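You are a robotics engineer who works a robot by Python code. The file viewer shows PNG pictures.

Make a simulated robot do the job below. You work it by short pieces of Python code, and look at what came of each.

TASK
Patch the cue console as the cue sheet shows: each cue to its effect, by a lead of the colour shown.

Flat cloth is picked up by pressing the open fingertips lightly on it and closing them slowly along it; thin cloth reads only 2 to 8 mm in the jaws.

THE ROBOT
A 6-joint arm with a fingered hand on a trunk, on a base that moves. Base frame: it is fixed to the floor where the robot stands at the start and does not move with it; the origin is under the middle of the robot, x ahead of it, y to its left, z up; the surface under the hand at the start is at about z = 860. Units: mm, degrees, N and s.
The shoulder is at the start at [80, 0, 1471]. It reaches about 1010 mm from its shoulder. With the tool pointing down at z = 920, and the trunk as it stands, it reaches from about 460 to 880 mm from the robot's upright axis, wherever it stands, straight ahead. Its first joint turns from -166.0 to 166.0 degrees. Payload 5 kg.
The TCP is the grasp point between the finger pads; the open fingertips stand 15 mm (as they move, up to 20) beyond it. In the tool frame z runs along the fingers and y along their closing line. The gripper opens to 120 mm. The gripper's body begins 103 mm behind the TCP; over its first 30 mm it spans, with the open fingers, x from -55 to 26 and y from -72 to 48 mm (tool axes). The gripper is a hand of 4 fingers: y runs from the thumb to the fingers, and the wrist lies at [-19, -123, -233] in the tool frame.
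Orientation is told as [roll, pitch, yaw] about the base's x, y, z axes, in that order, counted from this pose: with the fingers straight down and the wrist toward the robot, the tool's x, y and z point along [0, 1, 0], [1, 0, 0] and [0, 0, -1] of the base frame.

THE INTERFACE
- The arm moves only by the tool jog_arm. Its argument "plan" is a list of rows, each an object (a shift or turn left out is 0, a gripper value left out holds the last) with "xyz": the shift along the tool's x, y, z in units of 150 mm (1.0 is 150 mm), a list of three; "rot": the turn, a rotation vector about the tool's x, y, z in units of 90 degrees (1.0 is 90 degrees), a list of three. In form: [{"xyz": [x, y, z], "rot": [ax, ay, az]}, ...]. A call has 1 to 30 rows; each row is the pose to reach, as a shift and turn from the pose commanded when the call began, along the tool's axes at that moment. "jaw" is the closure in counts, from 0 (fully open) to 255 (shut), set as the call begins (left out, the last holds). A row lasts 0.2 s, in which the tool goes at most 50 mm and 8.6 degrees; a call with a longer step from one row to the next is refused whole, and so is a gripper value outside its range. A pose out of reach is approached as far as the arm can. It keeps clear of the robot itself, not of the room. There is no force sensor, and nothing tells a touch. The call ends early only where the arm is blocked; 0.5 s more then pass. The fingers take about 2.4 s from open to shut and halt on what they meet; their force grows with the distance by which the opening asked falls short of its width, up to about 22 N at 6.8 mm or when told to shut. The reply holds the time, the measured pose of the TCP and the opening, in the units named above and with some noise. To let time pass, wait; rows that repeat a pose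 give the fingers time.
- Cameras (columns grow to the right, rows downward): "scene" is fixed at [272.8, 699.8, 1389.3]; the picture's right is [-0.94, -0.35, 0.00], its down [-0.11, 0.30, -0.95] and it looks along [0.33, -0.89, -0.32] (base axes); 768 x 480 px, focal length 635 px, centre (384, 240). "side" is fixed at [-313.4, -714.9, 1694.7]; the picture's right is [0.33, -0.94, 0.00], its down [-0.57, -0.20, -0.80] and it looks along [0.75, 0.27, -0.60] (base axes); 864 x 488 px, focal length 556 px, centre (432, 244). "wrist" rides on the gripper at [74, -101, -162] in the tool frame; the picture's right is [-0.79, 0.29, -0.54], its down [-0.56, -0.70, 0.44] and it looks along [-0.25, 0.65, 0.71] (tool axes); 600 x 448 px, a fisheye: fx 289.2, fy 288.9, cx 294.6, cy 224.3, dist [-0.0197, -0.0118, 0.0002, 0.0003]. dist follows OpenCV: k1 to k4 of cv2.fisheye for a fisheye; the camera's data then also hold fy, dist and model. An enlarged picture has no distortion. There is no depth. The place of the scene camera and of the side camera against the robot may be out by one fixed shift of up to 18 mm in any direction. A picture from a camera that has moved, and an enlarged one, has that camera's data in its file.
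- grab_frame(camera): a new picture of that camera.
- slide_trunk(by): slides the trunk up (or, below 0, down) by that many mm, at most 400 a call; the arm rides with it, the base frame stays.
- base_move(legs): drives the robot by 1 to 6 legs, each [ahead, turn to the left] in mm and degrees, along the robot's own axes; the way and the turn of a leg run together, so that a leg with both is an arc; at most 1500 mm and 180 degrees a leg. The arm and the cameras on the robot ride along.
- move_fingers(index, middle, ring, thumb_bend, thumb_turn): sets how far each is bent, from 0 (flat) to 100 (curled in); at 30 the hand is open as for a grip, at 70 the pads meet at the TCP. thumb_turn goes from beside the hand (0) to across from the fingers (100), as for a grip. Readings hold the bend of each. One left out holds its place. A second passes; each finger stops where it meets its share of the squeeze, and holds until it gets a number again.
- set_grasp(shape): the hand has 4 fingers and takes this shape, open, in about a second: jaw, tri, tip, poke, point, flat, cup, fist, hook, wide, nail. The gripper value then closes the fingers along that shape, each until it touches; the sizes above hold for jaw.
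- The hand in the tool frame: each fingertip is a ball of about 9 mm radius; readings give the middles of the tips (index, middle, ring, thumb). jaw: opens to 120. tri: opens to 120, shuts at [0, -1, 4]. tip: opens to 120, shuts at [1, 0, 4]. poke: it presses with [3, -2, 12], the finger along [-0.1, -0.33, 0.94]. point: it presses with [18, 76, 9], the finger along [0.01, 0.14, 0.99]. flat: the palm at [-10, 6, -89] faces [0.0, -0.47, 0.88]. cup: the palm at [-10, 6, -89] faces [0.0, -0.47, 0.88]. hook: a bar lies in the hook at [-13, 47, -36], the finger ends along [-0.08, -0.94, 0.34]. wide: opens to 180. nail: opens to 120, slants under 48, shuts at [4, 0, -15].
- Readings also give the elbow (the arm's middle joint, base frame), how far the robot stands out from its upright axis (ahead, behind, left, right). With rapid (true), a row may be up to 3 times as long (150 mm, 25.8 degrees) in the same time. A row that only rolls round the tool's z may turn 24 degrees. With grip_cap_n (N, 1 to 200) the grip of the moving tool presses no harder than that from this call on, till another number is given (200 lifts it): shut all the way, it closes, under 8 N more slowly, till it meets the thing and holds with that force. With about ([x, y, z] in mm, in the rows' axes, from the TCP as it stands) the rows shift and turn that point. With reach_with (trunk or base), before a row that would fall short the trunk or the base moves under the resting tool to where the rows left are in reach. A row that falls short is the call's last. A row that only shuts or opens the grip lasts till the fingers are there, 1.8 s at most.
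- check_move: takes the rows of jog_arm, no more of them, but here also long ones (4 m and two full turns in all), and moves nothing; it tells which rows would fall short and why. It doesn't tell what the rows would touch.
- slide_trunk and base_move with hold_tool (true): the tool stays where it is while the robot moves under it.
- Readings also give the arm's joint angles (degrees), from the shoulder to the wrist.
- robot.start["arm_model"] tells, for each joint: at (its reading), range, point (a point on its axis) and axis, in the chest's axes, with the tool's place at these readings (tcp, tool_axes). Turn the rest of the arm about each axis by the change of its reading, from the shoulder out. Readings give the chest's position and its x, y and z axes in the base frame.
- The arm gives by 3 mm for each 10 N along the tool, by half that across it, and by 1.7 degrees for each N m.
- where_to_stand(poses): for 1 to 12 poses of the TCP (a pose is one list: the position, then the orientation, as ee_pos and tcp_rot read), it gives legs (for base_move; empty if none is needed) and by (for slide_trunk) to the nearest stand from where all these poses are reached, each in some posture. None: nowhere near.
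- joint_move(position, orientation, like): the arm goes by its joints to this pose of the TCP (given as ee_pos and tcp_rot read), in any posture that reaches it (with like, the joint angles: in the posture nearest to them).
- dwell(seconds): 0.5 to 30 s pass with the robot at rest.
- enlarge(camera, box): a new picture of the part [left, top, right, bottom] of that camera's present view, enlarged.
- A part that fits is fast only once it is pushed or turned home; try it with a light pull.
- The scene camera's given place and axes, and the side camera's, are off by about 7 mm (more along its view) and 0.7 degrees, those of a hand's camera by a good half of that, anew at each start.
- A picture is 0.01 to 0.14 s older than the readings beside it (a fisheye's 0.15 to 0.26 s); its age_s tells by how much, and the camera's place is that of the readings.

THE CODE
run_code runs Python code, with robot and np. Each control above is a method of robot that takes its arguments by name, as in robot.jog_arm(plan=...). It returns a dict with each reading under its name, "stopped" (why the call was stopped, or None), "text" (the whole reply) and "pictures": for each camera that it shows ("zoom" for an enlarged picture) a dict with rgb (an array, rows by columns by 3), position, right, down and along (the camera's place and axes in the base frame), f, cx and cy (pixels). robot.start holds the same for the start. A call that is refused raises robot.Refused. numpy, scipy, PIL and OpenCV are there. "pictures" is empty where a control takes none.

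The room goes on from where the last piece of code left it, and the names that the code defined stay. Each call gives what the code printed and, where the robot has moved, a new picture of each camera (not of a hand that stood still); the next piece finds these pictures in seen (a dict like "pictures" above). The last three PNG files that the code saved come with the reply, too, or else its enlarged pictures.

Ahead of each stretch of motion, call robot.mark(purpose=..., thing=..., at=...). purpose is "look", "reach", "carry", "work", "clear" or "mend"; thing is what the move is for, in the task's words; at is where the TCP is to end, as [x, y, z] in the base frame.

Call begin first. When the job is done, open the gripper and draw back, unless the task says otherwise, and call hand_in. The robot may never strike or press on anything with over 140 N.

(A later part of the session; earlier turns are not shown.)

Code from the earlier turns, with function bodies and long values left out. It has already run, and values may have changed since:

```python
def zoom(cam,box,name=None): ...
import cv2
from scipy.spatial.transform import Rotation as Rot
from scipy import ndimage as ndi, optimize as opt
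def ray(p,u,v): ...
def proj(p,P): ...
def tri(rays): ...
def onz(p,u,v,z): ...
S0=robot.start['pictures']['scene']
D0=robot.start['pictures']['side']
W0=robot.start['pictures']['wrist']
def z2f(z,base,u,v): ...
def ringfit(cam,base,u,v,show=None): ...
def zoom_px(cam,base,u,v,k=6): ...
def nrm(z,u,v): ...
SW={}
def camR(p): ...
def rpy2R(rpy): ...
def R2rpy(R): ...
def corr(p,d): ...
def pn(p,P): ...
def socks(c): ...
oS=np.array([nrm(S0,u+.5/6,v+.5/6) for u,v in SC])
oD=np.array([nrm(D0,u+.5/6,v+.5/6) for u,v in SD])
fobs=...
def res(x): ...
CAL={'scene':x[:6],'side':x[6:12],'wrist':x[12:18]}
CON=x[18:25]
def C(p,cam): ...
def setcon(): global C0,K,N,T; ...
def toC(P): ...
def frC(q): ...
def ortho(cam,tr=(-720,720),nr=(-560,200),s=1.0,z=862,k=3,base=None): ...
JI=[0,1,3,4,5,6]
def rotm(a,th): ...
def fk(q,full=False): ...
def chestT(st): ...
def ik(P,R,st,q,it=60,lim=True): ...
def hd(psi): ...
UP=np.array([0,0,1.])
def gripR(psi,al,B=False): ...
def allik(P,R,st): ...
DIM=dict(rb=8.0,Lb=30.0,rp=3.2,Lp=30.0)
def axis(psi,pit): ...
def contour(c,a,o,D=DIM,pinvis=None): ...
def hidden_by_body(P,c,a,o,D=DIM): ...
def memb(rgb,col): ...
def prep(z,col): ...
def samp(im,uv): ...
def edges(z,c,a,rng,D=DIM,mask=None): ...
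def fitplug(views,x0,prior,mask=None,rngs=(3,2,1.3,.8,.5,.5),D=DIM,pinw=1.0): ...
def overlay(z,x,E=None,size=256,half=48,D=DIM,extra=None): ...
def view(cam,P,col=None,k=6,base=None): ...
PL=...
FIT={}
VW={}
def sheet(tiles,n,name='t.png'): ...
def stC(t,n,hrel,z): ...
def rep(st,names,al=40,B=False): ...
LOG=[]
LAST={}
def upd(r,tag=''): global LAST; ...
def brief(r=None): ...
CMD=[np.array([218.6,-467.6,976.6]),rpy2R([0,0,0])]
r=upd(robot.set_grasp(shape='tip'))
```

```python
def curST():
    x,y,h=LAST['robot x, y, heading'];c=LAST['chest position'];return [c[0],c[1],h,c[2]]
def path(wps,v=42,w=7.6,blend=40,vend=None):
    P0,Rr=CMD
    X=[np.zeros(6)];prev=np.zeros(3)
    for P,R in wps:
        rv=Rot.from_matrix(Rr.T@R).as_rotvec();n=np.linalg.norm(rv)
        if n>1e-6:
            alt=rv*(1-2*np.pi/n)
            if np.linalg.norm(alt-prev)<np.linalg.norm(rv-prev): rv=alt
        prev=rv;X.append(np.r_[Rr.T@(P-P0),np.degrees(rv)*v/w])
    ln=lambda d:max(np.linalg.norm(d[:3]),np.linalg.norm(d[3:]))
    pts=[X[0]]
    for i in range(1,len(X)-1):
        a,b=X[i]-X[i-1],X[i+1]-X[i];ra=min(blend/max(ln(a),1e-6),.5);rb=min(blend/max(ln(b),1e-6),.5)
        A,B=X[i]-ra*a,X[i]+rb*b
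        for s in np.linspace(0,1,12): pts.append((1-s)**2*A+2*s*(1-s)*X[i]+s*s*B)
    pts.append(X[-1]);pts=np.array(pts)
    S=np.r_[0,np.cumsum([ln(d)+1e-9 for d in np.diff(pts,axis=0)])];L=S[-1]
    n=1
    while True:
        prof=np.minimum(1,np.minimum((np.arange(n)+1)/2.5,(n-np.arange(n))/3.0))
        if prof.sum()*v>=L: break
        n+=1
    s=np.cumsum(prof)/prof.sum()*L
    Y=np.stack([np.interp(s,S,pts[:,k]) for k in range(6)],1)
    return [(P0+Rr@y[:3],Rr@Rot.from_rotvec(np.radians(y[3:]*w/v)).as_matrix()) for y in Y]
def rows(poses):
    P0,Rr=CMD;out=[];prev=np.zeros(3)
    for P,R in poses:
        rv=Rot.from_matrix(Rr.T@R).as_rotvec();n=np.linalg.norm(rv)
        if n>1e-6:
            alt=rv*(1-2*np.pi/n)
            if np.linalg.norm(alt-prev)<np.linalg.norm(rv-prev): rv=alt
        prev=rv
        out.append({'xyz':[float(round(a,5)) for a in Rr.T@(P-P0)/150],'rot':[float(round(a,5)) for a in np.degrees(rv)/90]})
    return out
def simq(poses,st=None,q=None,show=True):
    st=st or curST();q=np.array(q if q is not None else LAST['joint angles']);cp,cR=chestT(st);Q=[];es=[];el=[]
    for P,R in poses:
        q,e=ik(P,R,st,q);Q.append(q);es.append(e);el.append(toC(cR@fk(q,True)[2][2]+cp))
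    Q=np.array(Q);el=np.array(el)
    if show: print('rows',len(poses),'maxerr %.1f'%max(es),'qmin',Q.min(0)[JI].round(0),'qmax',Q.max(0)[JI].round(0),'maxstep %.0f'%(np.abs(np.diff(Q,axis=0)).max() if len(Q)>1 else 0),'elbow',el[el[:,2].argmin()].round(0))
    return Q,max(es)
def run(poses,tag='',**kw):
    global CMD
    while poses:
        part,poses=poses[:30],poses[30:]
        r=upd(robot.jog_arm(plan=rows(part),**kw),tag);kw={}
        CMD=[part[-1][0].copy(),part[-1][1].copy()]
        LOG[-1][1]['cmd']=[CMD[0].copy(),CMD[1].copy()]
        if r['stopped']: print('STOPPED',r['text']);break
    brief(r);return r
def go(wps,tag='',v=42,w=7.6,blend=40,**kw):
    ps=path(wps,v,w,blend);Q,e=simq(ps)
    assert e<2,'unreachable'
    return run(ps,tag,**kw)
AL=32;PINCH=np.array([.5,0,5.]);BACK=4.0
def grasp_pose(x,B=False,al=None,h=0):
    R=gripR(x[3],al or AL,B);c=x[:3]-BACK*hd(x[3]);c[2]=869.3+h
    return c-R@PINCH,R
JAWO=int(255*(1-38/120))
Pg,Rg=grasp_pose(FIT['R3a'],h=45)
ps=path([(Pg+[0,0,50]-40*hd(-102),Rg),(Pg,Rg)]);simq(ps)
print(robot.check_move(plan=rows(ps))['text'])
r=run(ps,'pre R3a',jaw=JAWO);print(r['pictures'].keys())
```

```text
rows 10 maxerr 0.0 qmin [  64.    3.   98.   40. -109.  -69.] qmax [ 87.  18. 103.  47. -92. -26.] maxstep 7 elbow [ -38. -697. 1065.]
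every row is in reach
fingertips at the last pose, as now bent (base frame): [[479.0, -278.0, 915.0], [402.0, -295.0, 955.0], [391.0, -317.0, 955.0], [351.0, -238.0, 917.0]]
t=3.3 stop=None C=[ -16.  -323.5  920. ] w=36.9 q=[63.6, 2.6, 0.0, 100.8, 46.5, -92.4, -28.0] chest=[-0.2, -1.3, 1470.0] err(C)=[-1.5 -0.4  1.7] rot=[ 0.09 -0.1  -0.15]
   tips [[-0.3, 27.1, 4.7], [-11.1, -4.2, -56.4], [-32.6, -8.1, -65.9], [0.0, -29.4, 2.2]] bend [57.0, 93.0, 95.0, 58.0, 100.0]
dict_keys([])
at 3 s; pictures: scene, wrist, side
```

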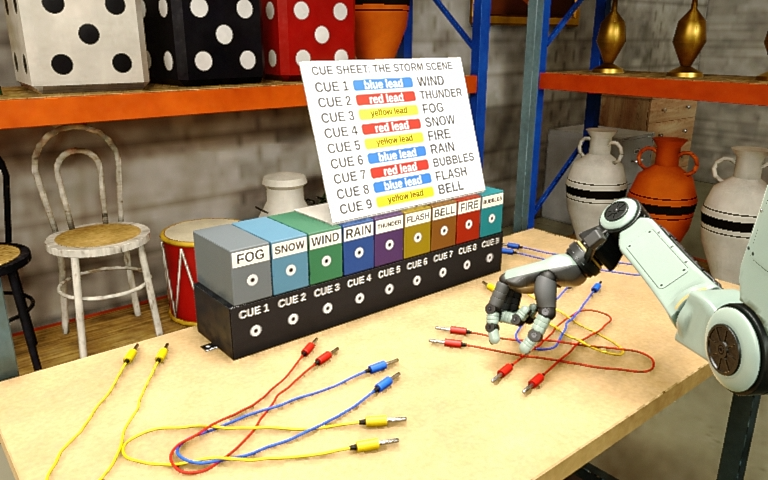

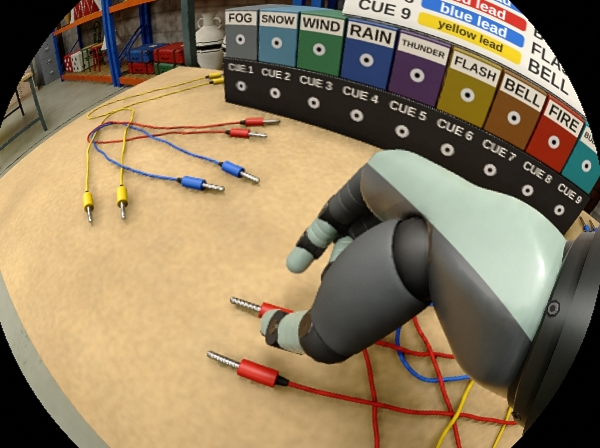

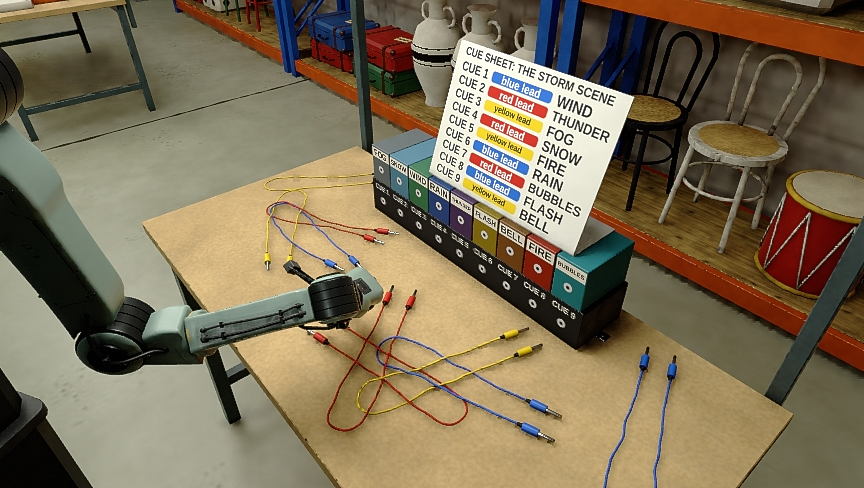

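```python
RR=10.0
def ringmeas(z,Pc,rng=3.5):
    # returns the 3D point in the face plane where this view sees the ring's centre
    g=cv2.GaussianBlur(z['rgb'].min(2).astype(np.float32),(0,0),.9);H,W=g.shape
    c=Pc.copy();th=np.linspace(0,2*np.pi,60,endpoint=False);dirs=np.outer(np.cos(th),T)+np.outer(np.sin(th),UP)
    # coarse search
    best=None;gs=np.arange(-rng,rng+.01,.7)
    for a in gs:
        for b in gs:
            cc=Pc+a*T+b*UP
            s=np.clip(samp(g,proj(z,cc+8.6*dirs)[None])-samp(g,proj(z,cc+11.4*dirs)[None]),-20,70).mean()
            if best is None or s>best[0]: best=(s,cc)
    c=best[1]
    for R_ in(1.6,1.0):
        ss=np.linspace(RR-R_,RR+R_,33);uv=proj(z,(c+ss[None,:,None]*dirs[:,None]).reshape(-1,3)).reshape(60,33,2)
        pr=samp(g,uv);d=pr[:,:-2]-pr[:,2:];d=np.clip(d,0,None);k=d.argmax(1)
        w=np.where(d>.4*d.max(1)[:,None],d,0);rr=(w*ss[1:-1]).sum(1)/(w.sum(1)+1e-9)
        con=pr[:,:4].mean(1)-pr[:,-4:].mean(1)
        ok=(con>max(25,.55*np.percentile(con,80)))&(uv.min((1,2))>2)&(uv[...,0].max(1)<W-2)&(uv[...,1].max(1)<H-2)
        if ok.sum()<20: return None,0,0,0
        A=np.stack([np.cos(th),np.sin(th),th*0+1],1)[ok]
        s=opt.least_squares(lambda y:np.r_[A@y-rr[ok],(y[2]-RR)*1.0],[0,0,RR],loss='cauchy',f_scale=.15)
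        c=c+s.x[0]*T+s.x[1]*UP
    return c,int((np.abs(s.fun[:-1])<.35).sum()),s.x[2],np.median(np.abs(s.fun))
FR=[]  # wrist frames: (raw camera, {socket: normalised image point})
def wframe(ids=range(18),rng=4.2,minok=45,verbose=False):
    base=robot.grab_frame(camera='wrist')['pictures']['wrist'];obs={}
    cb=C(base,'wrist')
    for i in ids:
        d=K[i]-cb['position']
        if d@cb['along']/np.linalg.norm(d)<.55: continue
        z=view('wrist',K[i],k=6,base=base)
        if z is None: continue
        c,n,r_,md=ringmeas(z,K[i],rng)
        if verbose: print(i,None if c is None else (toC(c)-toC(K[i]))[[0,2]],n,round(r_,2),round(md,2))
        if c is not None and n>=minok: obs[i]=pn(z,c)[0]
    return base,obs
base,obs=wframe(verbose=True)
FR=[(W0,dict(SW)),(base,obs)]
print(base['position'],CMD[0]+CMD[1]@[74,-101,-162], rpy2R(LAST['tcp_rot']).T@(base['position']-LAST['ee_pos']), CMD[1].T@camR(base)*1000)
tiles=[]
for nm in['R3a','R3b','R2b','B1a','B1b','Y2a','Y2b','R1a']:
    z=view('wrist',FIT[nm][:3],nm[0].lower(),k=4,base=base)
    x,E=fitplug([z],FIT[nm],[8,8,.02,8,.02]);print(nm,toC(x[:3])-toC(FIT[nm][:3]),x[3]-FIT[nm][3]);tiles.append(overlay(z,x,E[0]))
sheet(tiles,4)
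```

```text
0 [-4.68 -2.74] 60 10.19 0.04
1 [-4.72 -2.75] 60 10.18 0.04
2 [-4.69 -2.88] 60 10.17 0.05
3 [-4.3  -3.02] 60 10.21 0.04
4 [-4.43 -3.09] 60 10.2 0.04
5 [-4.58 -3.21] 60 10.2 0.04
6 [-4.44 -3.28] 60 10.16 0.05
7 [-4.66 -3.4 ] 60 10.16 0.05
8 [-4.46 -3.59] 57 10.05 0.03
9 [-4.53 -2.61] 60 10.1 0.06
10 [-4.45 -2.71] 60 10.14 0.06
11 [-4.29 -2.88] 60 10.11 0.04
12 [-4.21 -3.  ] 60 10.12 0.04
13 [-4.28 -3.11] 60 10.1 0.04
14 [-4.27 -3.3 ] 60 10.09 0.04
15 [-4.31 -3.52] 60 10.06 0.02
16 [-4.48 -3.65] 60 10.07 0.02
[ 314.  -252.5 1096.3] [ 313.27 -252.33 1094.87] [  72.52 -100.27 -162.52] [[-787.24 -562.29 -253.13]
 [ 290.03 -699.89  652.72]
 [-544.18  440.43  714.07]]
R3a [-2.95 -0.88 -0.  ] 0.14905637221363577
R3b [-3.05 -0.1  -0.  ] -0.13842088199972125
R2b [0. 0. 0.] 0.0
B1a [-1.54 -2.92 -0.  ] -0.24412854787041738
B1b [-1.75 -1.92 -0.  ] 0.3731099130369415
Y2a [-0.2  -1.49 -0.  ] -1.3605650735496226
Y2b [ 0.08 -1.18 -0.  ] -1.8678200006942518
R1a [ 1.   -3.64  0.  ] 4.489051458536906
at 3 s; pictures: t.png
```

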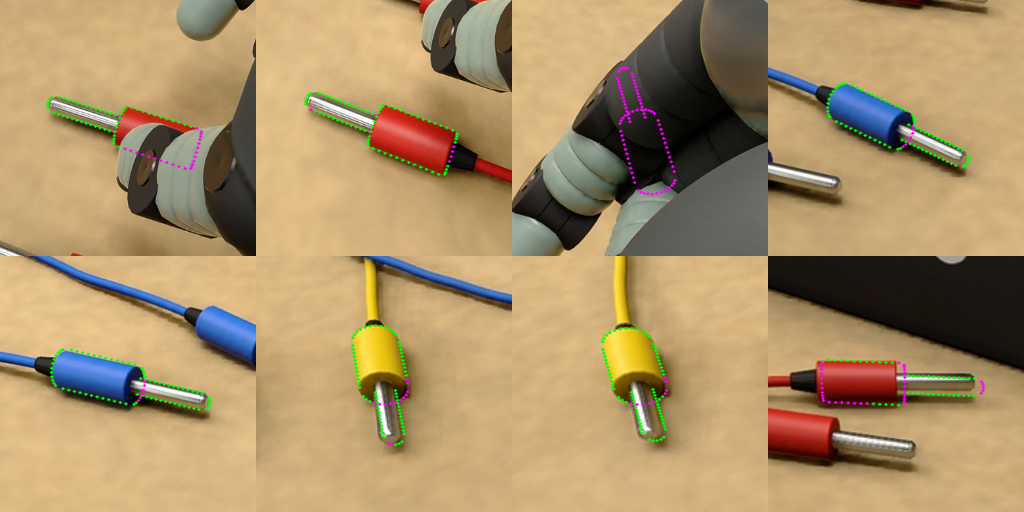

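```python
PO=[] # (camkey, name, normalised point of the body's front centre)
def feat(z,x0,pr=(4,4,4,3,3)):
    x,E=fitplug([z],x0,pr,rngs=(4,3,2,1.3,.8,.5));return pn(z,x[:3]+12*axis(*x[3:]))[0],E[0][2].sum(),x,E[0]
for nm,vs in VW.items():
    for z in vs:
        p=z['raw']['position'];key='scene' if p[1]>600 else 'side' if p[1]<-700 else 0
        if nm=='B2b' and key=='scene': continue
        o,n,_,_=feat(z,FIT[nm]);PO.append((key,nm,o))
tiles=[]
for nm in ['R3a','R3b','B1a','B1b','Y2a','Y2b','R1a','R1b']:
    z=view('wrist',FIT[nm][:3],nm[0].lower(),k=5,base=base);x0=FIT[nm].copy();x0[:3]+=-3*T-1*UP
    o,n,x,E=feat(z,x0);PO.append((1,nm,o));tiles.append(overlay(z,x,E))
for nm in ['R3a','R3b']:
    z=view('side',FIT[nm][:3],'r');o,n,x,E=feat(z,FIT[nm]);tiles.append(overlay(z,x,E))
    if nm=='R3b': PO.append(('side',nm,o))
sheet(tiles,5)
PN=sorted({n for _,n,_ in PO});PP0=np.array([FIT[n][:3]+12*hd(FIT[n][3]) for n in PN])
def BA(sp=.8,sr=.12,verbose=True):
    global CON,ZT,BAX
    nf=len(FR);npl=len(PN)
    def res(x):
        s,d,w,c,sh,zt=x[:6],x[6:12],x[12:18],x[18:25],x[25:28],x[28]
        pp=np.c_[x[29:29+2*npl].reshape(-1,2),np.full(npl,zt+7.5)];fr=x[29+2*npl:].reshape(-1,6)
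        cams={'scene':corr(S0,s),'side':corr(D0,d)};Kk=socks(c)
        for i,(b,_) in enumerate(FR): cams[i]=corr(b,w+fr[i])
        r=[(pn(cams['scene'],Kk)-oS).ravel()/1e-4,(pn(cams['side'],Kk)-oD).ravel()/1e-4]
        for i,(b,ob) in enumerate(FR):
            if ob: r.append((pn(cams[i],Kk[list(ob)])-np.array(list(ob.values()))).ravel()/4e-4)
        for key,nm,o in PO: r.append((pn(cams[key],pp[PN.index(nm)])[0]-o)/(3e-4 if isinstance(key,str) else 1e-3))
        for cam,P,o in fobs: r.append((pn(cams[cam],P)[0]-o)/2e-3)
        r+=[(s[:3]-camR(S0).T@sh)/[4,4,7],s[3:]/.5,(d[:3]-camR(D0).T@sh)/[4,4,7],d[3:]/.5,w[:3]/3,w[3:]/.4,sh/9,[(zt-860)/1.5],(fr/[sp,sp,sp,sr,sr,sr]).ravel()]
        return np.concatenate(r)
    x0=np.r_[CAL['scene'],CAL['side'],CAL['wrist'],CON,0,0,0,860,PP0[:,:2].ravel(),np.zeros(6*nf)]
    s=opt.least_squares(res,x0,loss='soft_l1',f_scale=1.5,x_scale='jac');x=s.x;BAX=x
    sd=np.sqrt(np.diag(np.linalg.inv(s.jac.T@s.jac)))
    if verbose:
        for n,a,b in [('scene',0,6),('side',6,12),('wrist',12,18),('con',18,25),('sh',25,28),('zt',28,29)]: print(n,x[a:b],sd[a:b])
        print(x[29+2*npl:].reshape(-1,6));print('rms',np.sqrt((s.fun**2).mean()),np.sort(np.abs(s.fun))[-8:])
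    CAL.update(scene=x[:6],side=x[6:12],wrist=x[12:18]);CON=x[18:25];ZT=x[28];setcon()
    pp=np.c_[x[29:29+2*npl].reshape(-1,2),np.full(npl,ZT+7.5)]
    return pp
pp=BA()
for nm,p in zip(PN,pp):
    new=p-12*hd(FIT[nm][3]);print(nm,new-FIT[nm][:3],end=' ');FIT[nm][:3]=new
```

```text
scene [-8.98 -9.54  1.38  0.66 -0.04 -0.14] [3.78 1.24 4.33 0.04 0.16 0.06]
side [ 9.76 -8.58 -9.1   0.29 -0.22 -0.05] [2.18 1.32 3.52 0.04 0.13 0.1 ]
wrist [-0.3  -2.48  1.26  0.28  0.25 -0.45] [1.28 1.18 1.48 0.1  0.13 0.14]
con [ 691.69 -434.72  905.2   -30.16   76.28   95.3     0.07] [1.97 1.64 1.02 0.16 0.27 0.35 0.1 ]
sh [ 7.58 -5.06  7.44] [4.2  4.02 3.43]
zt [860.01] [1.05]
[[-0.48  0.15  1.46  0.02 -0.03  0.01]
 [ 0.46 -0.31 -1.18  0.01  0.06 -0.04]]
rms 0.48596114828669246 [1.24 1.28 1.29 1.32 1.47 1.82 2.41 3.27]
B1a [2.88 3.32 0.03] B1b [ 2.63  3.53 -0.29] B2a [ 2.06  0.36 -0.05] B2b [ 1.84  0.25 -0.23] B3a [ 3.84 -0.81  0.51] B3b [ 3.99 -1.2   0.51] R1a [3.37 3.32 0.47] R1b [3.29 3.49 0.32] R2a [2.64 2.   0.15] R2b [2.55 2.3  0.01] R3a [ 1.88  2.36 -0.57] R3b [ 1.59  2.45 -0.82] Y1a [6.06 3.25 0.51] Y1b [5.61 3.23 0.51] Y2a [ 2.37  3.92 -0.46] Y2b [ 2.24  4.21 -0.54] Y3a [2.72 0.71 0.43] Y3b [2.52 0.48 0.43]
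at 3 s; pictures: t.png
```

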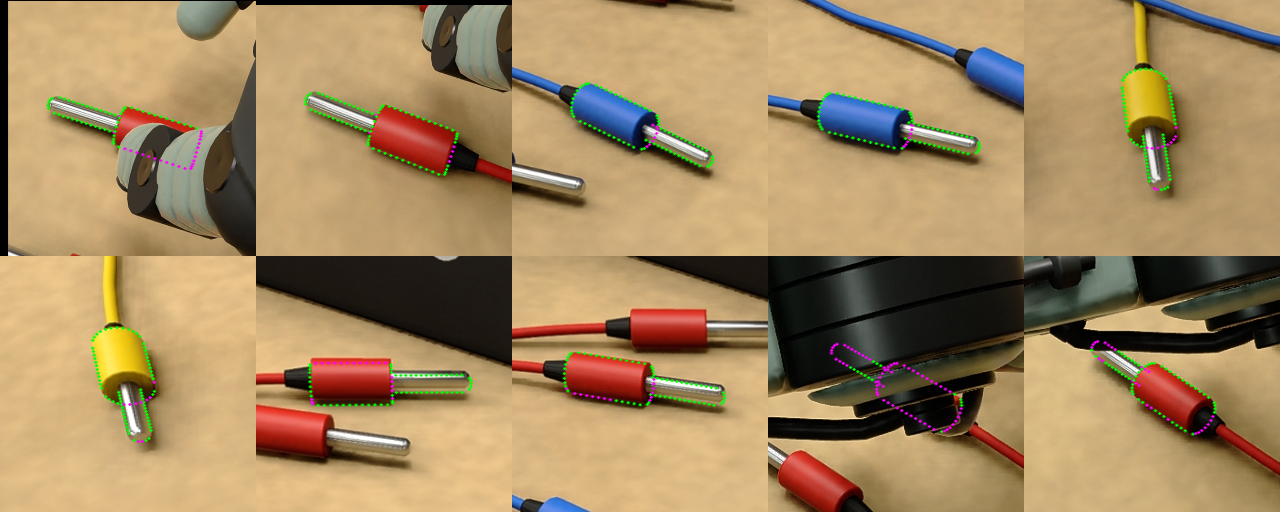

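```python
def meas(): return np.array(LAST['ee_pos']),rpy2R(LAST['tcp_rot'])
def tipsW(): P,R=meas();return P+np.array(LAST['fingertips'])@R.T
def sphere_pts(c,o,r=9,n=36):
    w=(o-c)/np.linalg.norm(o-c);f1=np.cross(w,UP);f1/=np.linalg.norm(f1);f2=np.cross(w,f1);th=np.linspace(0,2*np.pi,n,endpoint=False)
    return c+r*(np.outer(np.cos(th),f1)+np.outer(np.sin(th),f2))
def crop(z,Pc,half,size=400,pts=None,col=(255,0,255)):
    ctr=proj(z,Pc);sc=z['f']/((Pc-z['position'])@z['along']);k=size/(2*half*sc)
    M=np.array([[k,0,size/2-k*(ctr[0]-.5)-.5],[0,k,size/2-k*(ctr[1]-.5)-.5]])
    im=cv2.warpAffine(z['rgb'],M,(size,size),flags=cv2.INTER_LINEAR)
    if pts is not None:
        for uv in np.atleast_2d(proj(z,pts)): cv2.circle(im,tuple(int(round(v*16)) for v in((uv-ctr)*k+size/2-.5)),14,col,-1,cv2.LINE_AA,4)
    return im
tw=tipsW();tiles=[]
for i in (0,3):
    z=view('scene',tw[i]);tiles.append(crop(z,tw[i],25,400,sphere_pts(tw[i],z['position'])))
    z=view('wrist',tw[i],base=base,k=6);tiles.append(crop(z,tw[i],25,400,sphere_pts(tw[i],z['position'])))
z=view('scene',tw[1],k=4);tiles.append(crop(z,tw[1],80,400,np.vstack([sphere_pts(t,z['position']) for t in tw])))
sheet(tiles,3);print(tw)
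```

```text
[[ 443.38 -266.16  915.85]
 [ 400.91 -296.07  962.02]
 [ 390.08 -317.03  958.72]
 [ 389.26 -249.91  918.13]]
at 3 s; pictures: t.png
```

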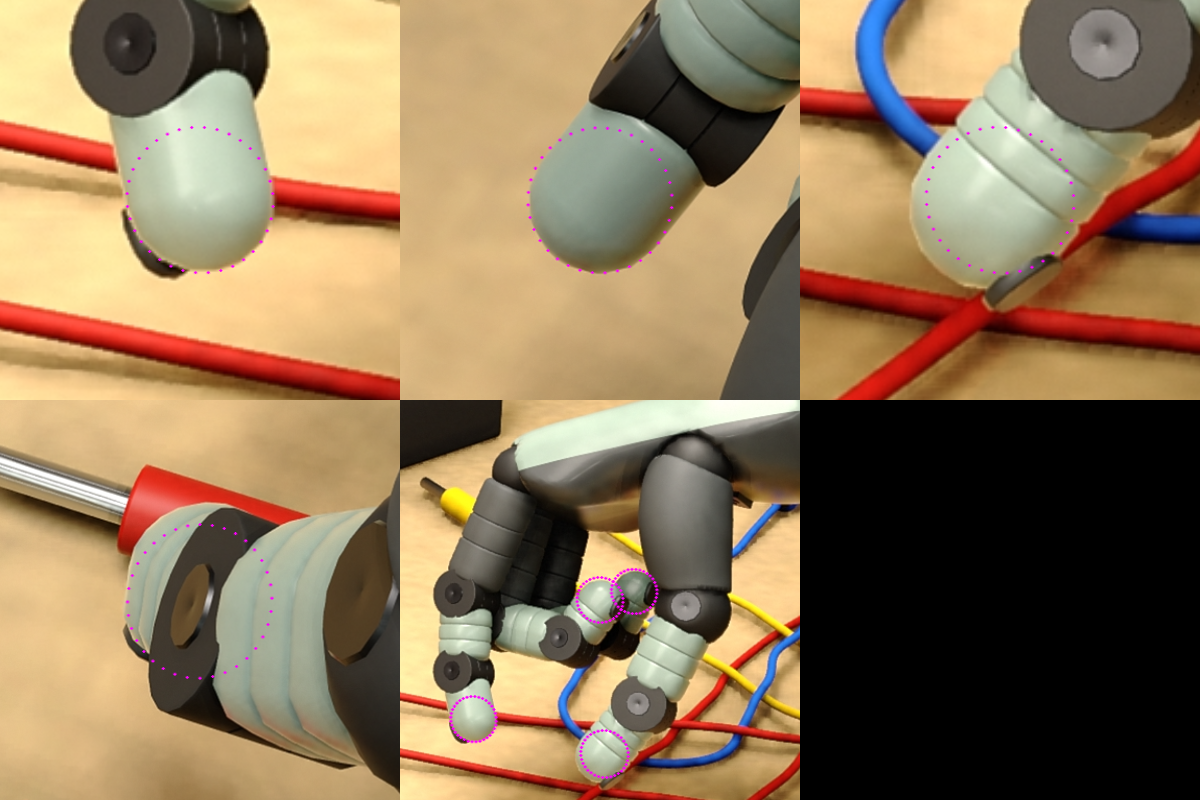

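```python
PINCH=np.array([0,-.3,4.7])
def grasp_pose(x,B=False,al=None,h=0):
    R=gripR(x[3],al or AL,B);c=x[:3]-BACK*hd(x[3]);c[2]=ZT+9.2+h
    return c-R@PINCH,R
def comp(P,R):
    Pm,Rm=meas();return P-(Pm-CMD[0]),CMD[1]@Rm.T@R
Pg,Rg=grasp_pose(FIT['R3a'])
r=go([comp(Pg,Rg)],'down R3a',v=20)
print(tipsW(),meas()[0]-Pg)
def look(Pc,half=40,cams=('wrist','scene','side'),size=400,pts=None):
    tiles=[]
    for cm in cams:
        b=robot.grab_frame(camera='wrist')['pictures']['wrist'] if cm=='wrist' else None
        z=view(cm,Pc,base=b,k=min(6,max(1.5,130/half)) if cm=='wrist' else min(6,max(1.5,500/half)))
        if z is not None: tiles.append(crop(z,Pc,half,size,pts))
    return tiles
sheet(look(FIT['R3a'][:3]),3)
```

```text
rows 5 maxerr 0.0 qmin [ 63.   2.  93.  47. -92. -33.] qmax [ 64.   3. 100.  47. -87. -29.] maxstep 2 elbow [ -38. -701. 1065.]
t=4.8 stop=None C=[ -13.4 -322.6  876.3] w=37.8 q=[63.2, 2.6, 0.0, 93.3, 46.5, -87.0, -33.2] chest=[-1.3, -0.8, 1470.8] err(C)=[0.1 1.3 4.8] rot=[ 0.06 -0.3  -0.29]
   tips [[-0.1, 27.9, 5.1], [-10.7, -3.8, -54.4], [-32.6, -8.1, -65.9], [2.3, -29.2, 4.0]] bend [57.0, 93.0, 95.0, 58.0, 100.0]
[[ 446.87 -267.05  871.96]
 [ 404.27 -295.77  916.89]
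 [ 392.64 -317.95  915.11]
 [ 392.94 -248.21  874.06]] [ 0.67 -2.29  3.11]
at 5 s; pictures: scene, wrist, side, t.png
```

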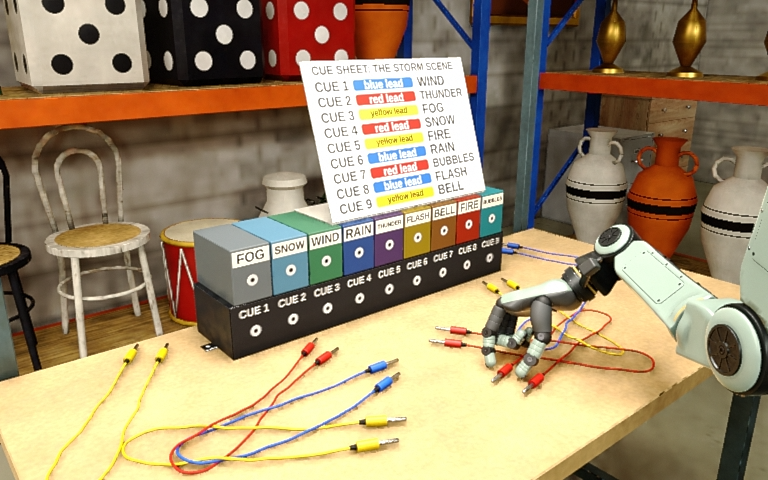

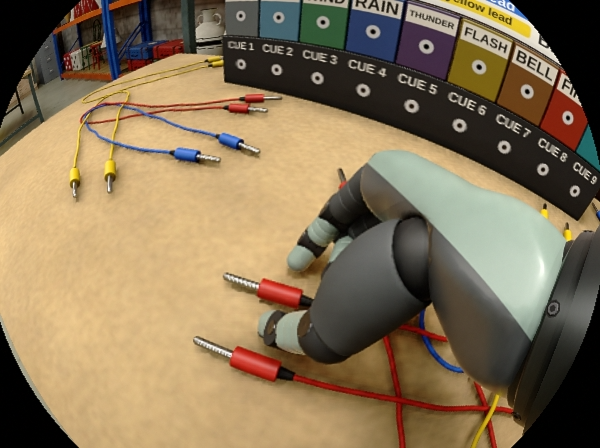

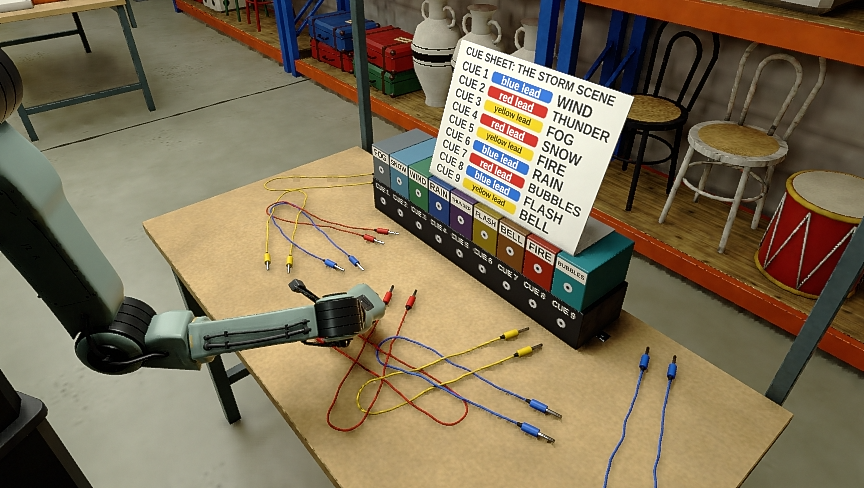

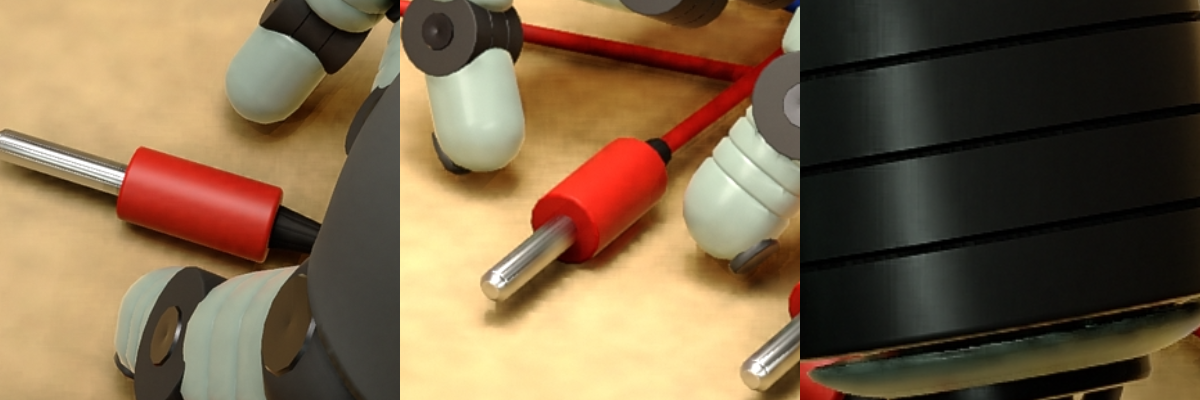

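```python
print(LAST['text'])
tw=tipsW();tiles=[]
base=robot.grab_frame(camera='wrist')['pictures']['wrist']
for i in (0,3):
    foot=tw[i].copy();foot[2]=ZT
    z=view('scene',tw[i]);tiles.append(crop(z,tw[i],25,500,np.vstack([sphere_pts(tw[i],z['position'],9 if i==0 else 10.5),foot])))
    z=view('wrist',tw[i],base=base,k=6);tiles.append(crop(z,tw[i],25,500,np.vstack([sphere_pts(tw[i],z['position'],9 if i==0 else 10.5),foot])))
sheet(tiles,2)
b,obs=wframe(verbose=True)
print(fk(LAST['joint angles'])[0]+LAST['chest position'],LAST['ee_pos'],CMD[0])
```

```text
clock: 4.8
ee_pos: [419.5, -261.0, 876.3]
tcp_rot: [31.8, -0.1, -17.8]
gripper_width: 37.8
shape: tip
bend: [57.0, 93.0, 95.0, 58.0, 100.0]
fingertips: [[-0.1, 27.9, 5.1], [-10.7, -3.8, -54.4], [-32.6, -8.1, -65.9], [2.3, -29.2, 4.0]]
joint angles: [63.2, 2.6, 0.0, 93.3, 46.5, -87.0, -33.2]
elbow: [106.6, -51.2, 1065.3]
joints allow a turn about the tool's z of: [100.0, -70.0]
trunk travel left (down, up): [-750.0, 90.0]
robot x, y, heading: [-0.0, -1.0, -0.0]
stands out: [474.0, 296.0, 338.0, 414.0]
chest position: [-1.3, -0.8, 1470.8]
chest axes: [[1.0, -0.0001, 0.0005], [0.0001, 1.0, -0.0001], [-0.0005, 0.0001, 1.0]]
0 [-1.   -0.67] 60 10.27 0.03
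1 [-0.78 -0.49] 60 10.26 0.04
2 [-0.65 -0.32] 60 10.25 0.04
3 [-0.05 -0.26] 60 10.28 0.03
4 [-0.07 -0.08] 60 10.27 0.04
5 [-0.05  0.01] 60 10.27 0.03
6 [0.37 0.06] 60 10.23 0.04
7 [0.31 0.05] 60 10.1 0.03
9 [-1.05 -0.19] 60 10.18 0.06
10 [-0.85 -0.09] 60 10.21 0.06
11 [-0.5 -0. ] 60 10.18 0.05
12 [-0.23  0.03] 60 10.2 0.05
13 [-0.03  0.13] 60 10.18 0.05
14 [0.11 0.11] 60 10.11 0.03
15 [0.15 0.26] 60 10.12 0.04
[ 418.37 -261.82  874.76] [419.5, -261.0, 876.3] [ 418.39 -260.25  871.47]
at 5 s; pictures: t.png
```

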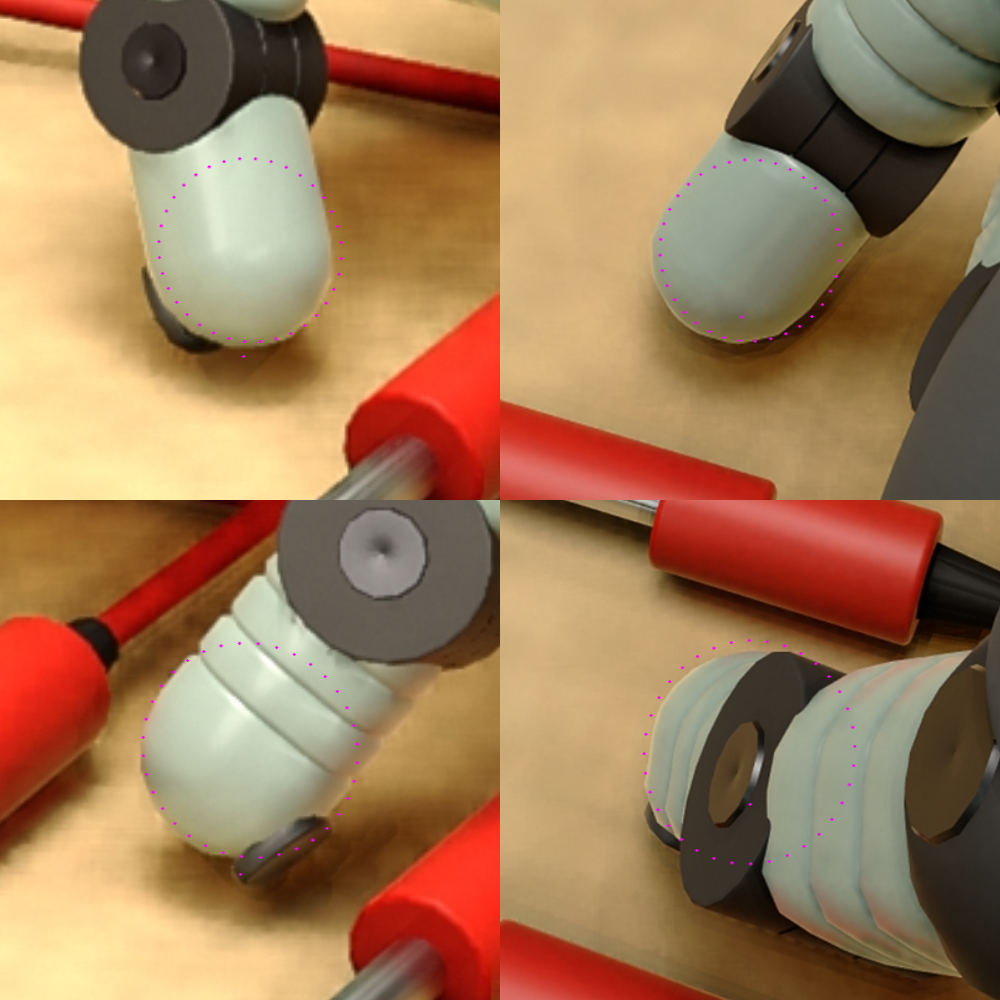

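```python
FR.append((b,obs))
ROLL=4.0;H0=11.3
def gripR2(psi,al,B=False,roll=None):
    roll=ROLL if roll is None else roll
    R=gripR(psi,al,B)
    return rotm(hd(psi),np.radians(-roll if B else roll))@R
def grasp_pose(x,B=False,al=None,h=0):
    R=gripR2(x[3],al or AL,B);c=x[:3]-BACK*hd(x[3]);c[2]=ZT+H0+h
    return c-R@PINCH,R
Pg,Rg=grasp_pose(FIT['R3a']);print('y axis z',Rg[2,1])
assert Rg[2,1]<0
e0=np.array(LOG[-2][1]['ee_pos'])-LOG[-2][1]['cmd'][0];print(e0)
r=run([(Pg-e0,Rg)]*2,'ease');print(tipsW(),meas()[0]-Pg)
r=run([tuple(CMD)],'close',jaw=255);print(tipsW(),meas()[0]-Pg)
sheet(look(FIT['R3a'][:3],cams=('wrist','scene'),size=500,half=35),2)
```

```text
y axis z -0.06975647374412525
[0.43 1.53 1.72]
t=5.7 stop=None C=[ -12.8 -322.4  876.8] w=36.4 q=[61.8, 3.9, 0.0, 93.5, 43.5, -88.9, -29.4] chest=[-1.7, -0.6, 1470.7] err(C)=[0.8 1.3 3.3] rot=[-0.36 -0.29  0.01]
   tips [[1.7, 27.0, 4.9], [-11.2, -4.4, -55.0], [-32.6, -8.1, -65.9], [0.2, -29.2, 3.9]] bend [57.0, 93.0, 95.0, 57.0, 100.0]
[[ 446.06 -266.18  871.79]
 [ 405.8  -297.68  917.91]
 [ 394.73 -319.25  916.18]
 [ 392.2  -250.47  875.48]] [ 0.31 -2.9   1.54]
t=7.6 stop=None C=[ -14.1 -323.5  875.6] w=3.7 q=[61.7, 3.8, 0.0, 93.5, 43.2, -89.1, -29.2] chest=[-1.0, -1.0, 1470.7] err(C)=[-0.5  0.2  2.1] rot=[ 0.06 -0.19  0.27]
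   tips [[4.0, 7.4, 5.1], [-10.9, -4.6, -62.0], [-33.6, -8.3, -72.3], [0.3, -15.8, 4.6]] bend [69.0, 97.0, 99.0, 66.0, 100.0]
[[ 427.85 -256.46  872.84]
 [ 404.98 -299.5   922.76]
 [ 393.57 -321.78  919.83]
 [ 404.69 -252.47  873.02]] [ 0.01 -1.2   0.34]
at 8 s; pictures: scene, wrist, side, t.png
```

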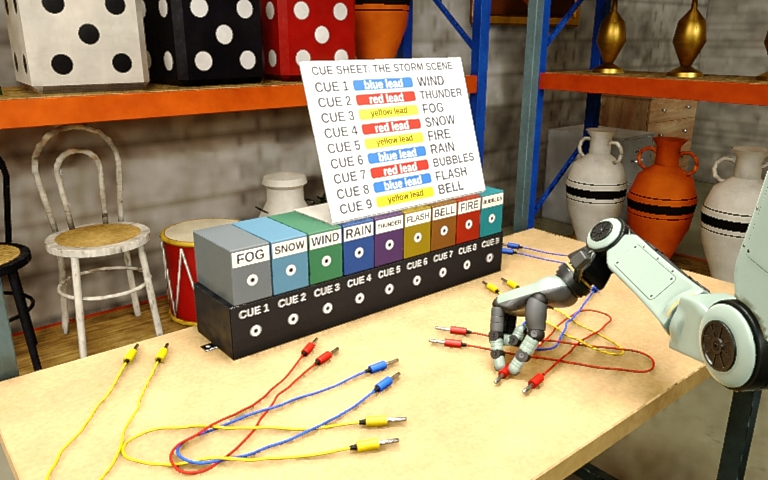

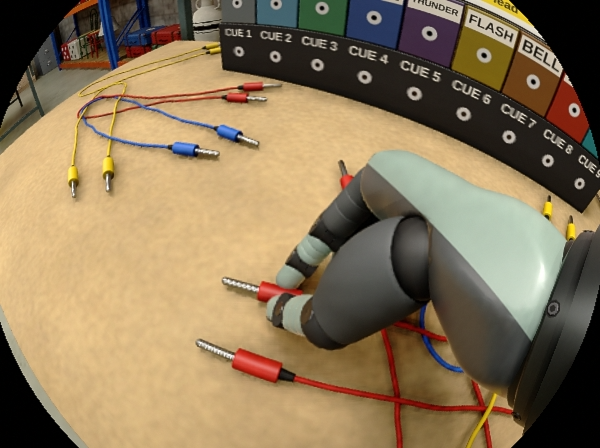

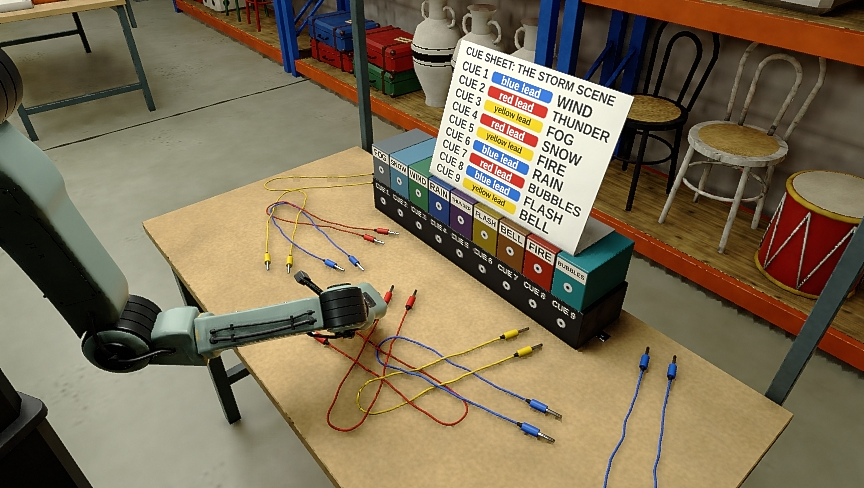

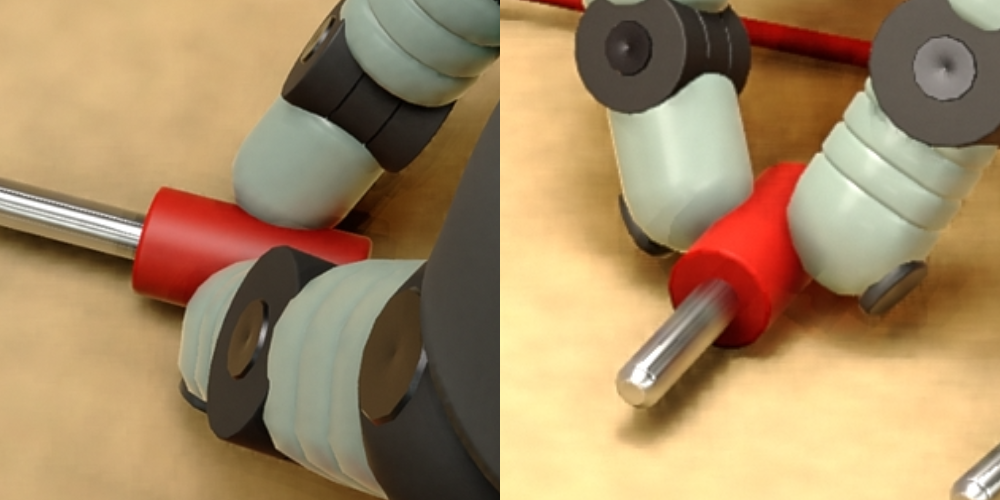

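```python
def tipmask(extra=1.0):
    tw=tipsW()
    def m(P,o):
        ok=np.ones(len(P),bool)
        for c,rad in((tw[0],9.3),(tw[3],10.8)):
            d=P-o;L=np.linalg.norm(d,axis=1);d/=L[:,None];s=np.minimum(d@(c-o),L)
            ok&=np.linalg.norm(o+d*s[:,None]-c,axis=1)>rad+extra
        return ok
    return m
base=robot.grab_frame(camera='wrist')['pictures']['wrist']
c=FIT['R3a'][:3]
vs=[view('wrist',c+10*hd(-102),'r',k=4,base=base),view('scene',c,'r')]
x,E=fitplug(vs,FIT['R3a'],[5,5,5,8,8],mask=tipmask(),rngs=(4,3,2,1.3,.8,.5));print(x,FIT['R3a'])
tw=tipsW()
for i in(0,3):
    d=tw[i]-x[:3];a=axis(*x[3:]);print('along',d@a,'dist',np.linalg.norm(d-(d@a)*a),'up',d[2])
tiles=[overlay(z,x,e,500,38) for z,e in zip(vs,E)]
for cm in('scene','side','wrist'):
    for t in(-150,100):
        Pc=frC([t,0,860]);z=view(cm,Pc,base=base if cm=='wrist' else None)
        zs=np.arange(850,872,.25);g=z['rgb'].astype(np.float32).mean(2)
        pr=np.mean([samp(g,proj(z,frC(np.c_[zs*0+t+dt,zs*0,zs]))[None])[0] for dt in range(-10,11,2)],0)
        print(cm,t,zs[1:-1][(pr[:-2]-pr[2:]).argmax()],pr[::4].round(0))
sheet(tiles,2)
```

```text
[ 419.14 -252.72  866.95 -106.96   -1.02] [ 420.54 -252.45  867.51 -102.26   -0.03]
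along -1.7537722292052482 dist 11.023674655503962 up 5.888702648586445
along -3.165157173242205 dist 15.344363254005419 up 6.067133583636178
scene -150 860.25 [200. 195. 192. 190. 188. 185. 182. 179. 172. 163. 131.  73.   9.  19.  23.  25.  27.  29.  31.  32.  32.  33.]
scene 100 861.5 [196. 192. 190. 188. 187. 184. 180. 176. 174. 163. 133.  85.  14.  18.  21.  23.  24.  26.  28.  30.  30.  31.]
side -150 862.0 [143. 142. 141. 140. 138. 136. 135. 132. 130. 127. 117.  88.  59.   9.  14.  16.  16.  17.  19.  20.  20.  22.]
side 100 862.0 [143. 141. 140. 139. 138. 137. 135. 133. 131. 127. 121.  89.  52.   8.  13.  14.  15.  17.  18.  19.  20.  21.]
wrist -150 860.75 [162. 161. 159. 157. 154. 153. 151. 149. 145. 139. 134.  47.  18.   8.  19.  22.  22.  22.  23.  23.  24.  24.]
wrist 100 861.0 [151. 151. 147. 144. 143. 142. 140. 138. 135. 131. 125.  73.  30.   4.  14.  16.  19.  19.  19.  20.  20.  20.]
at 8 s; pictures: t.png
```

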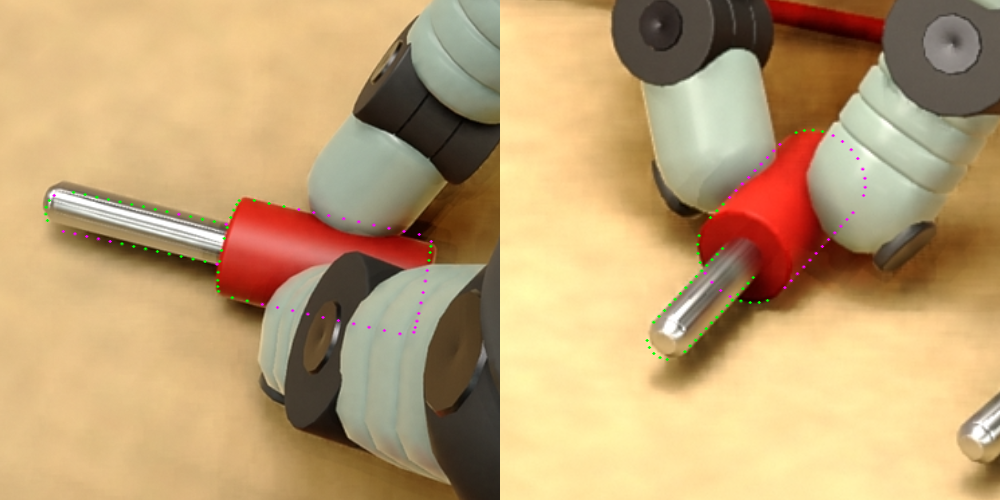

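```python
robot.mark(purpose='carry',thing='first plug of the red lead to cue 7',at=(K[6]-57*N).round().tolist())
P,R=CMD
r=run([(P+[0,0,h],R) for h in(4,11,19,25)],'lift');print(tipsW())
sheet(look(FIT['R3a'][:3]+[0,0,18],cams=('wrist','scene'),size=500,half=40),2)
```

```text
t=8.9 stop=None C=[ -15.  -323.4  898.3] w=0.1 q=[61.8, 3.9, 0.0, 97.4, 43.2, -92.0, -26.5] chest=[0.8, -0.1, 1471.7] err(C)=[-1.5  0.2 -0.2] rot=[ 0.01 -0.28  0.36]
   tips [[2.9, 6.3, 4.9], [-10.6, -3.9, -56.1], [-33.6, -9.1, -64.8], [-0.8, -7.8, 3.1]] bend [69.0, 93.0, 95.0, 70.0, 100.0]
[[ 426.96 -256.31  895.2 ]
 [ 406.81 -295.52  940.63]
 [ 394.02 -316.73  936.34]
 [ 412.29 -255.8   895.82]]
at 9 s; pictures: scene, wrist, side, t.png
```

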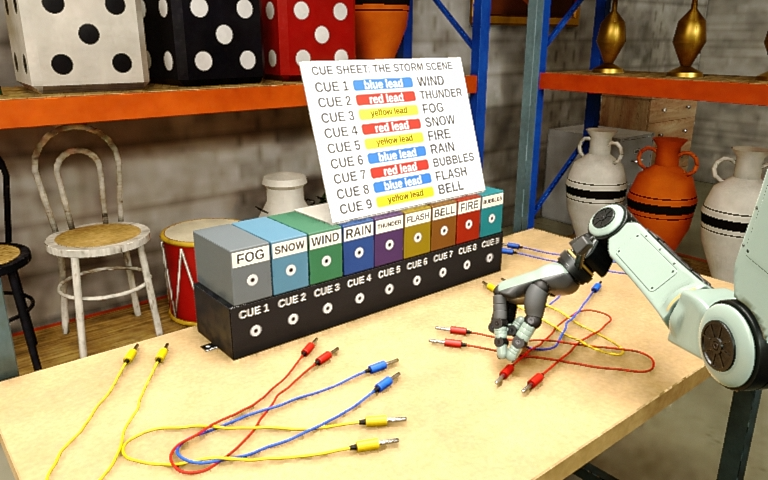

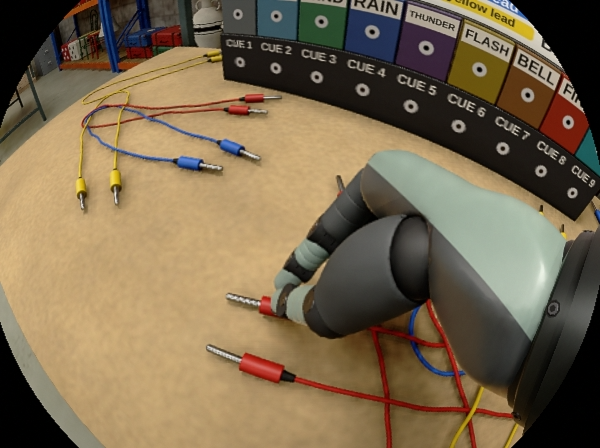

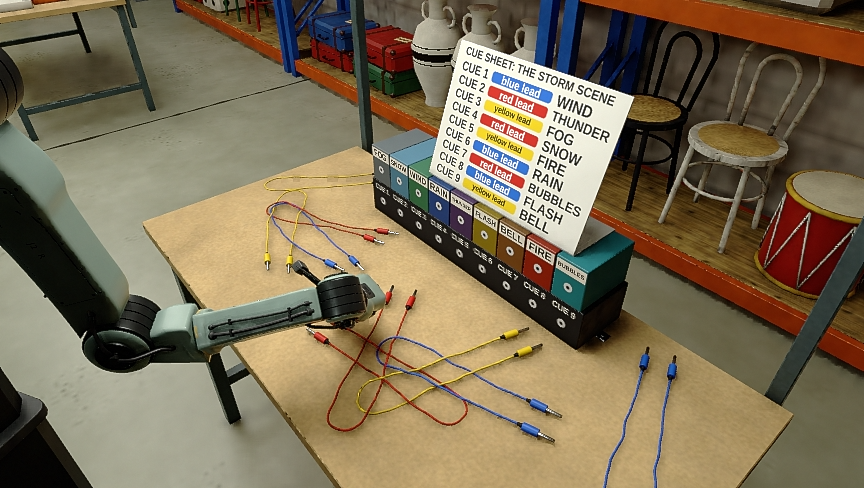

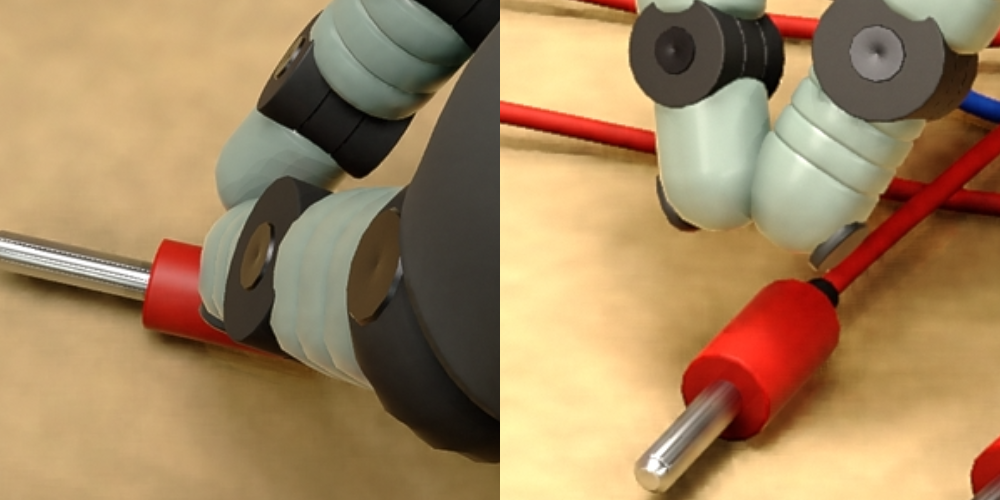

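```python
robot.mark(purpose='mend',thing='first plug of the red lead, gripped anew with the nails',at=FIT['R3a'][:3].round().tolist())
r=upd(robot.set_grasp(shape='nail'));brief()
JAWO=int(255*(1-28/120))
r=run([tuple(CMD)],'narrow',jaw=JAWO);print(tipsW())
tw=tipsW();c=(tw[0]+tw[3])/2
base=robot.grab_frame(camera='wrist')['pictures']['wrist']
z1=view('scene',c);z2=view('wrist',c,base=base,k=3)
sheet([crop(z,c,55,600,np.vstack([sphere_pts(tw[0],z['position']),sphere_pts(tw[3],z['position'],10.5)])) for z in(z1,z2)],2)
```

```text
t=9.9 stop=None C=[ -15.  -323.4  898.4] w=110.5 q=[61.8, 3.9, 0.0, 97.3, 43.3, -92.0, -26.6] chest=[0.6, -0.0, 1471.7] err(C)=[-1.5  0.2 -0.1] rot=[ 0.01 -0.28  0.36]
   tips [[-0.2, 63.2, 4.7], [-10.6, -3.9, -56.1], [-33.6, -9.1, -64.8], [0.4, -65.5, 4.5]] bend [33.0, 93.0, 95.0, 33.0, 98.0]
t=12.5 stop=None C=[ -15.  -323.5  898.4] w=28.8 q=[61.8, 3.9, 0.0, 97.3, 43.3, -92.0, -26.6] chest=[0.5, 0.1, 1471.7] err(C)=[-1.4  0.2 -0.1] rot=[ 0.01 -0.28  0.36]
   tips [[4.4, 23.4, -15.2], [-12.3, -4.1, -56.1], [-32.8, -8.7, -66.2], [2.8, -25.0, -15.7]] bend [71.0, 93.0, 95.0, 48.0, 100.0]
[[ 441.4  -270.87  911.89]
 [ 406.01 -296.81  939.86]
 [ 394.4  -316.94  938.02]
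 [ 395.01 -257.33  915.02]]
at 13 s; pictures: scene, wrist, side, t.png
```

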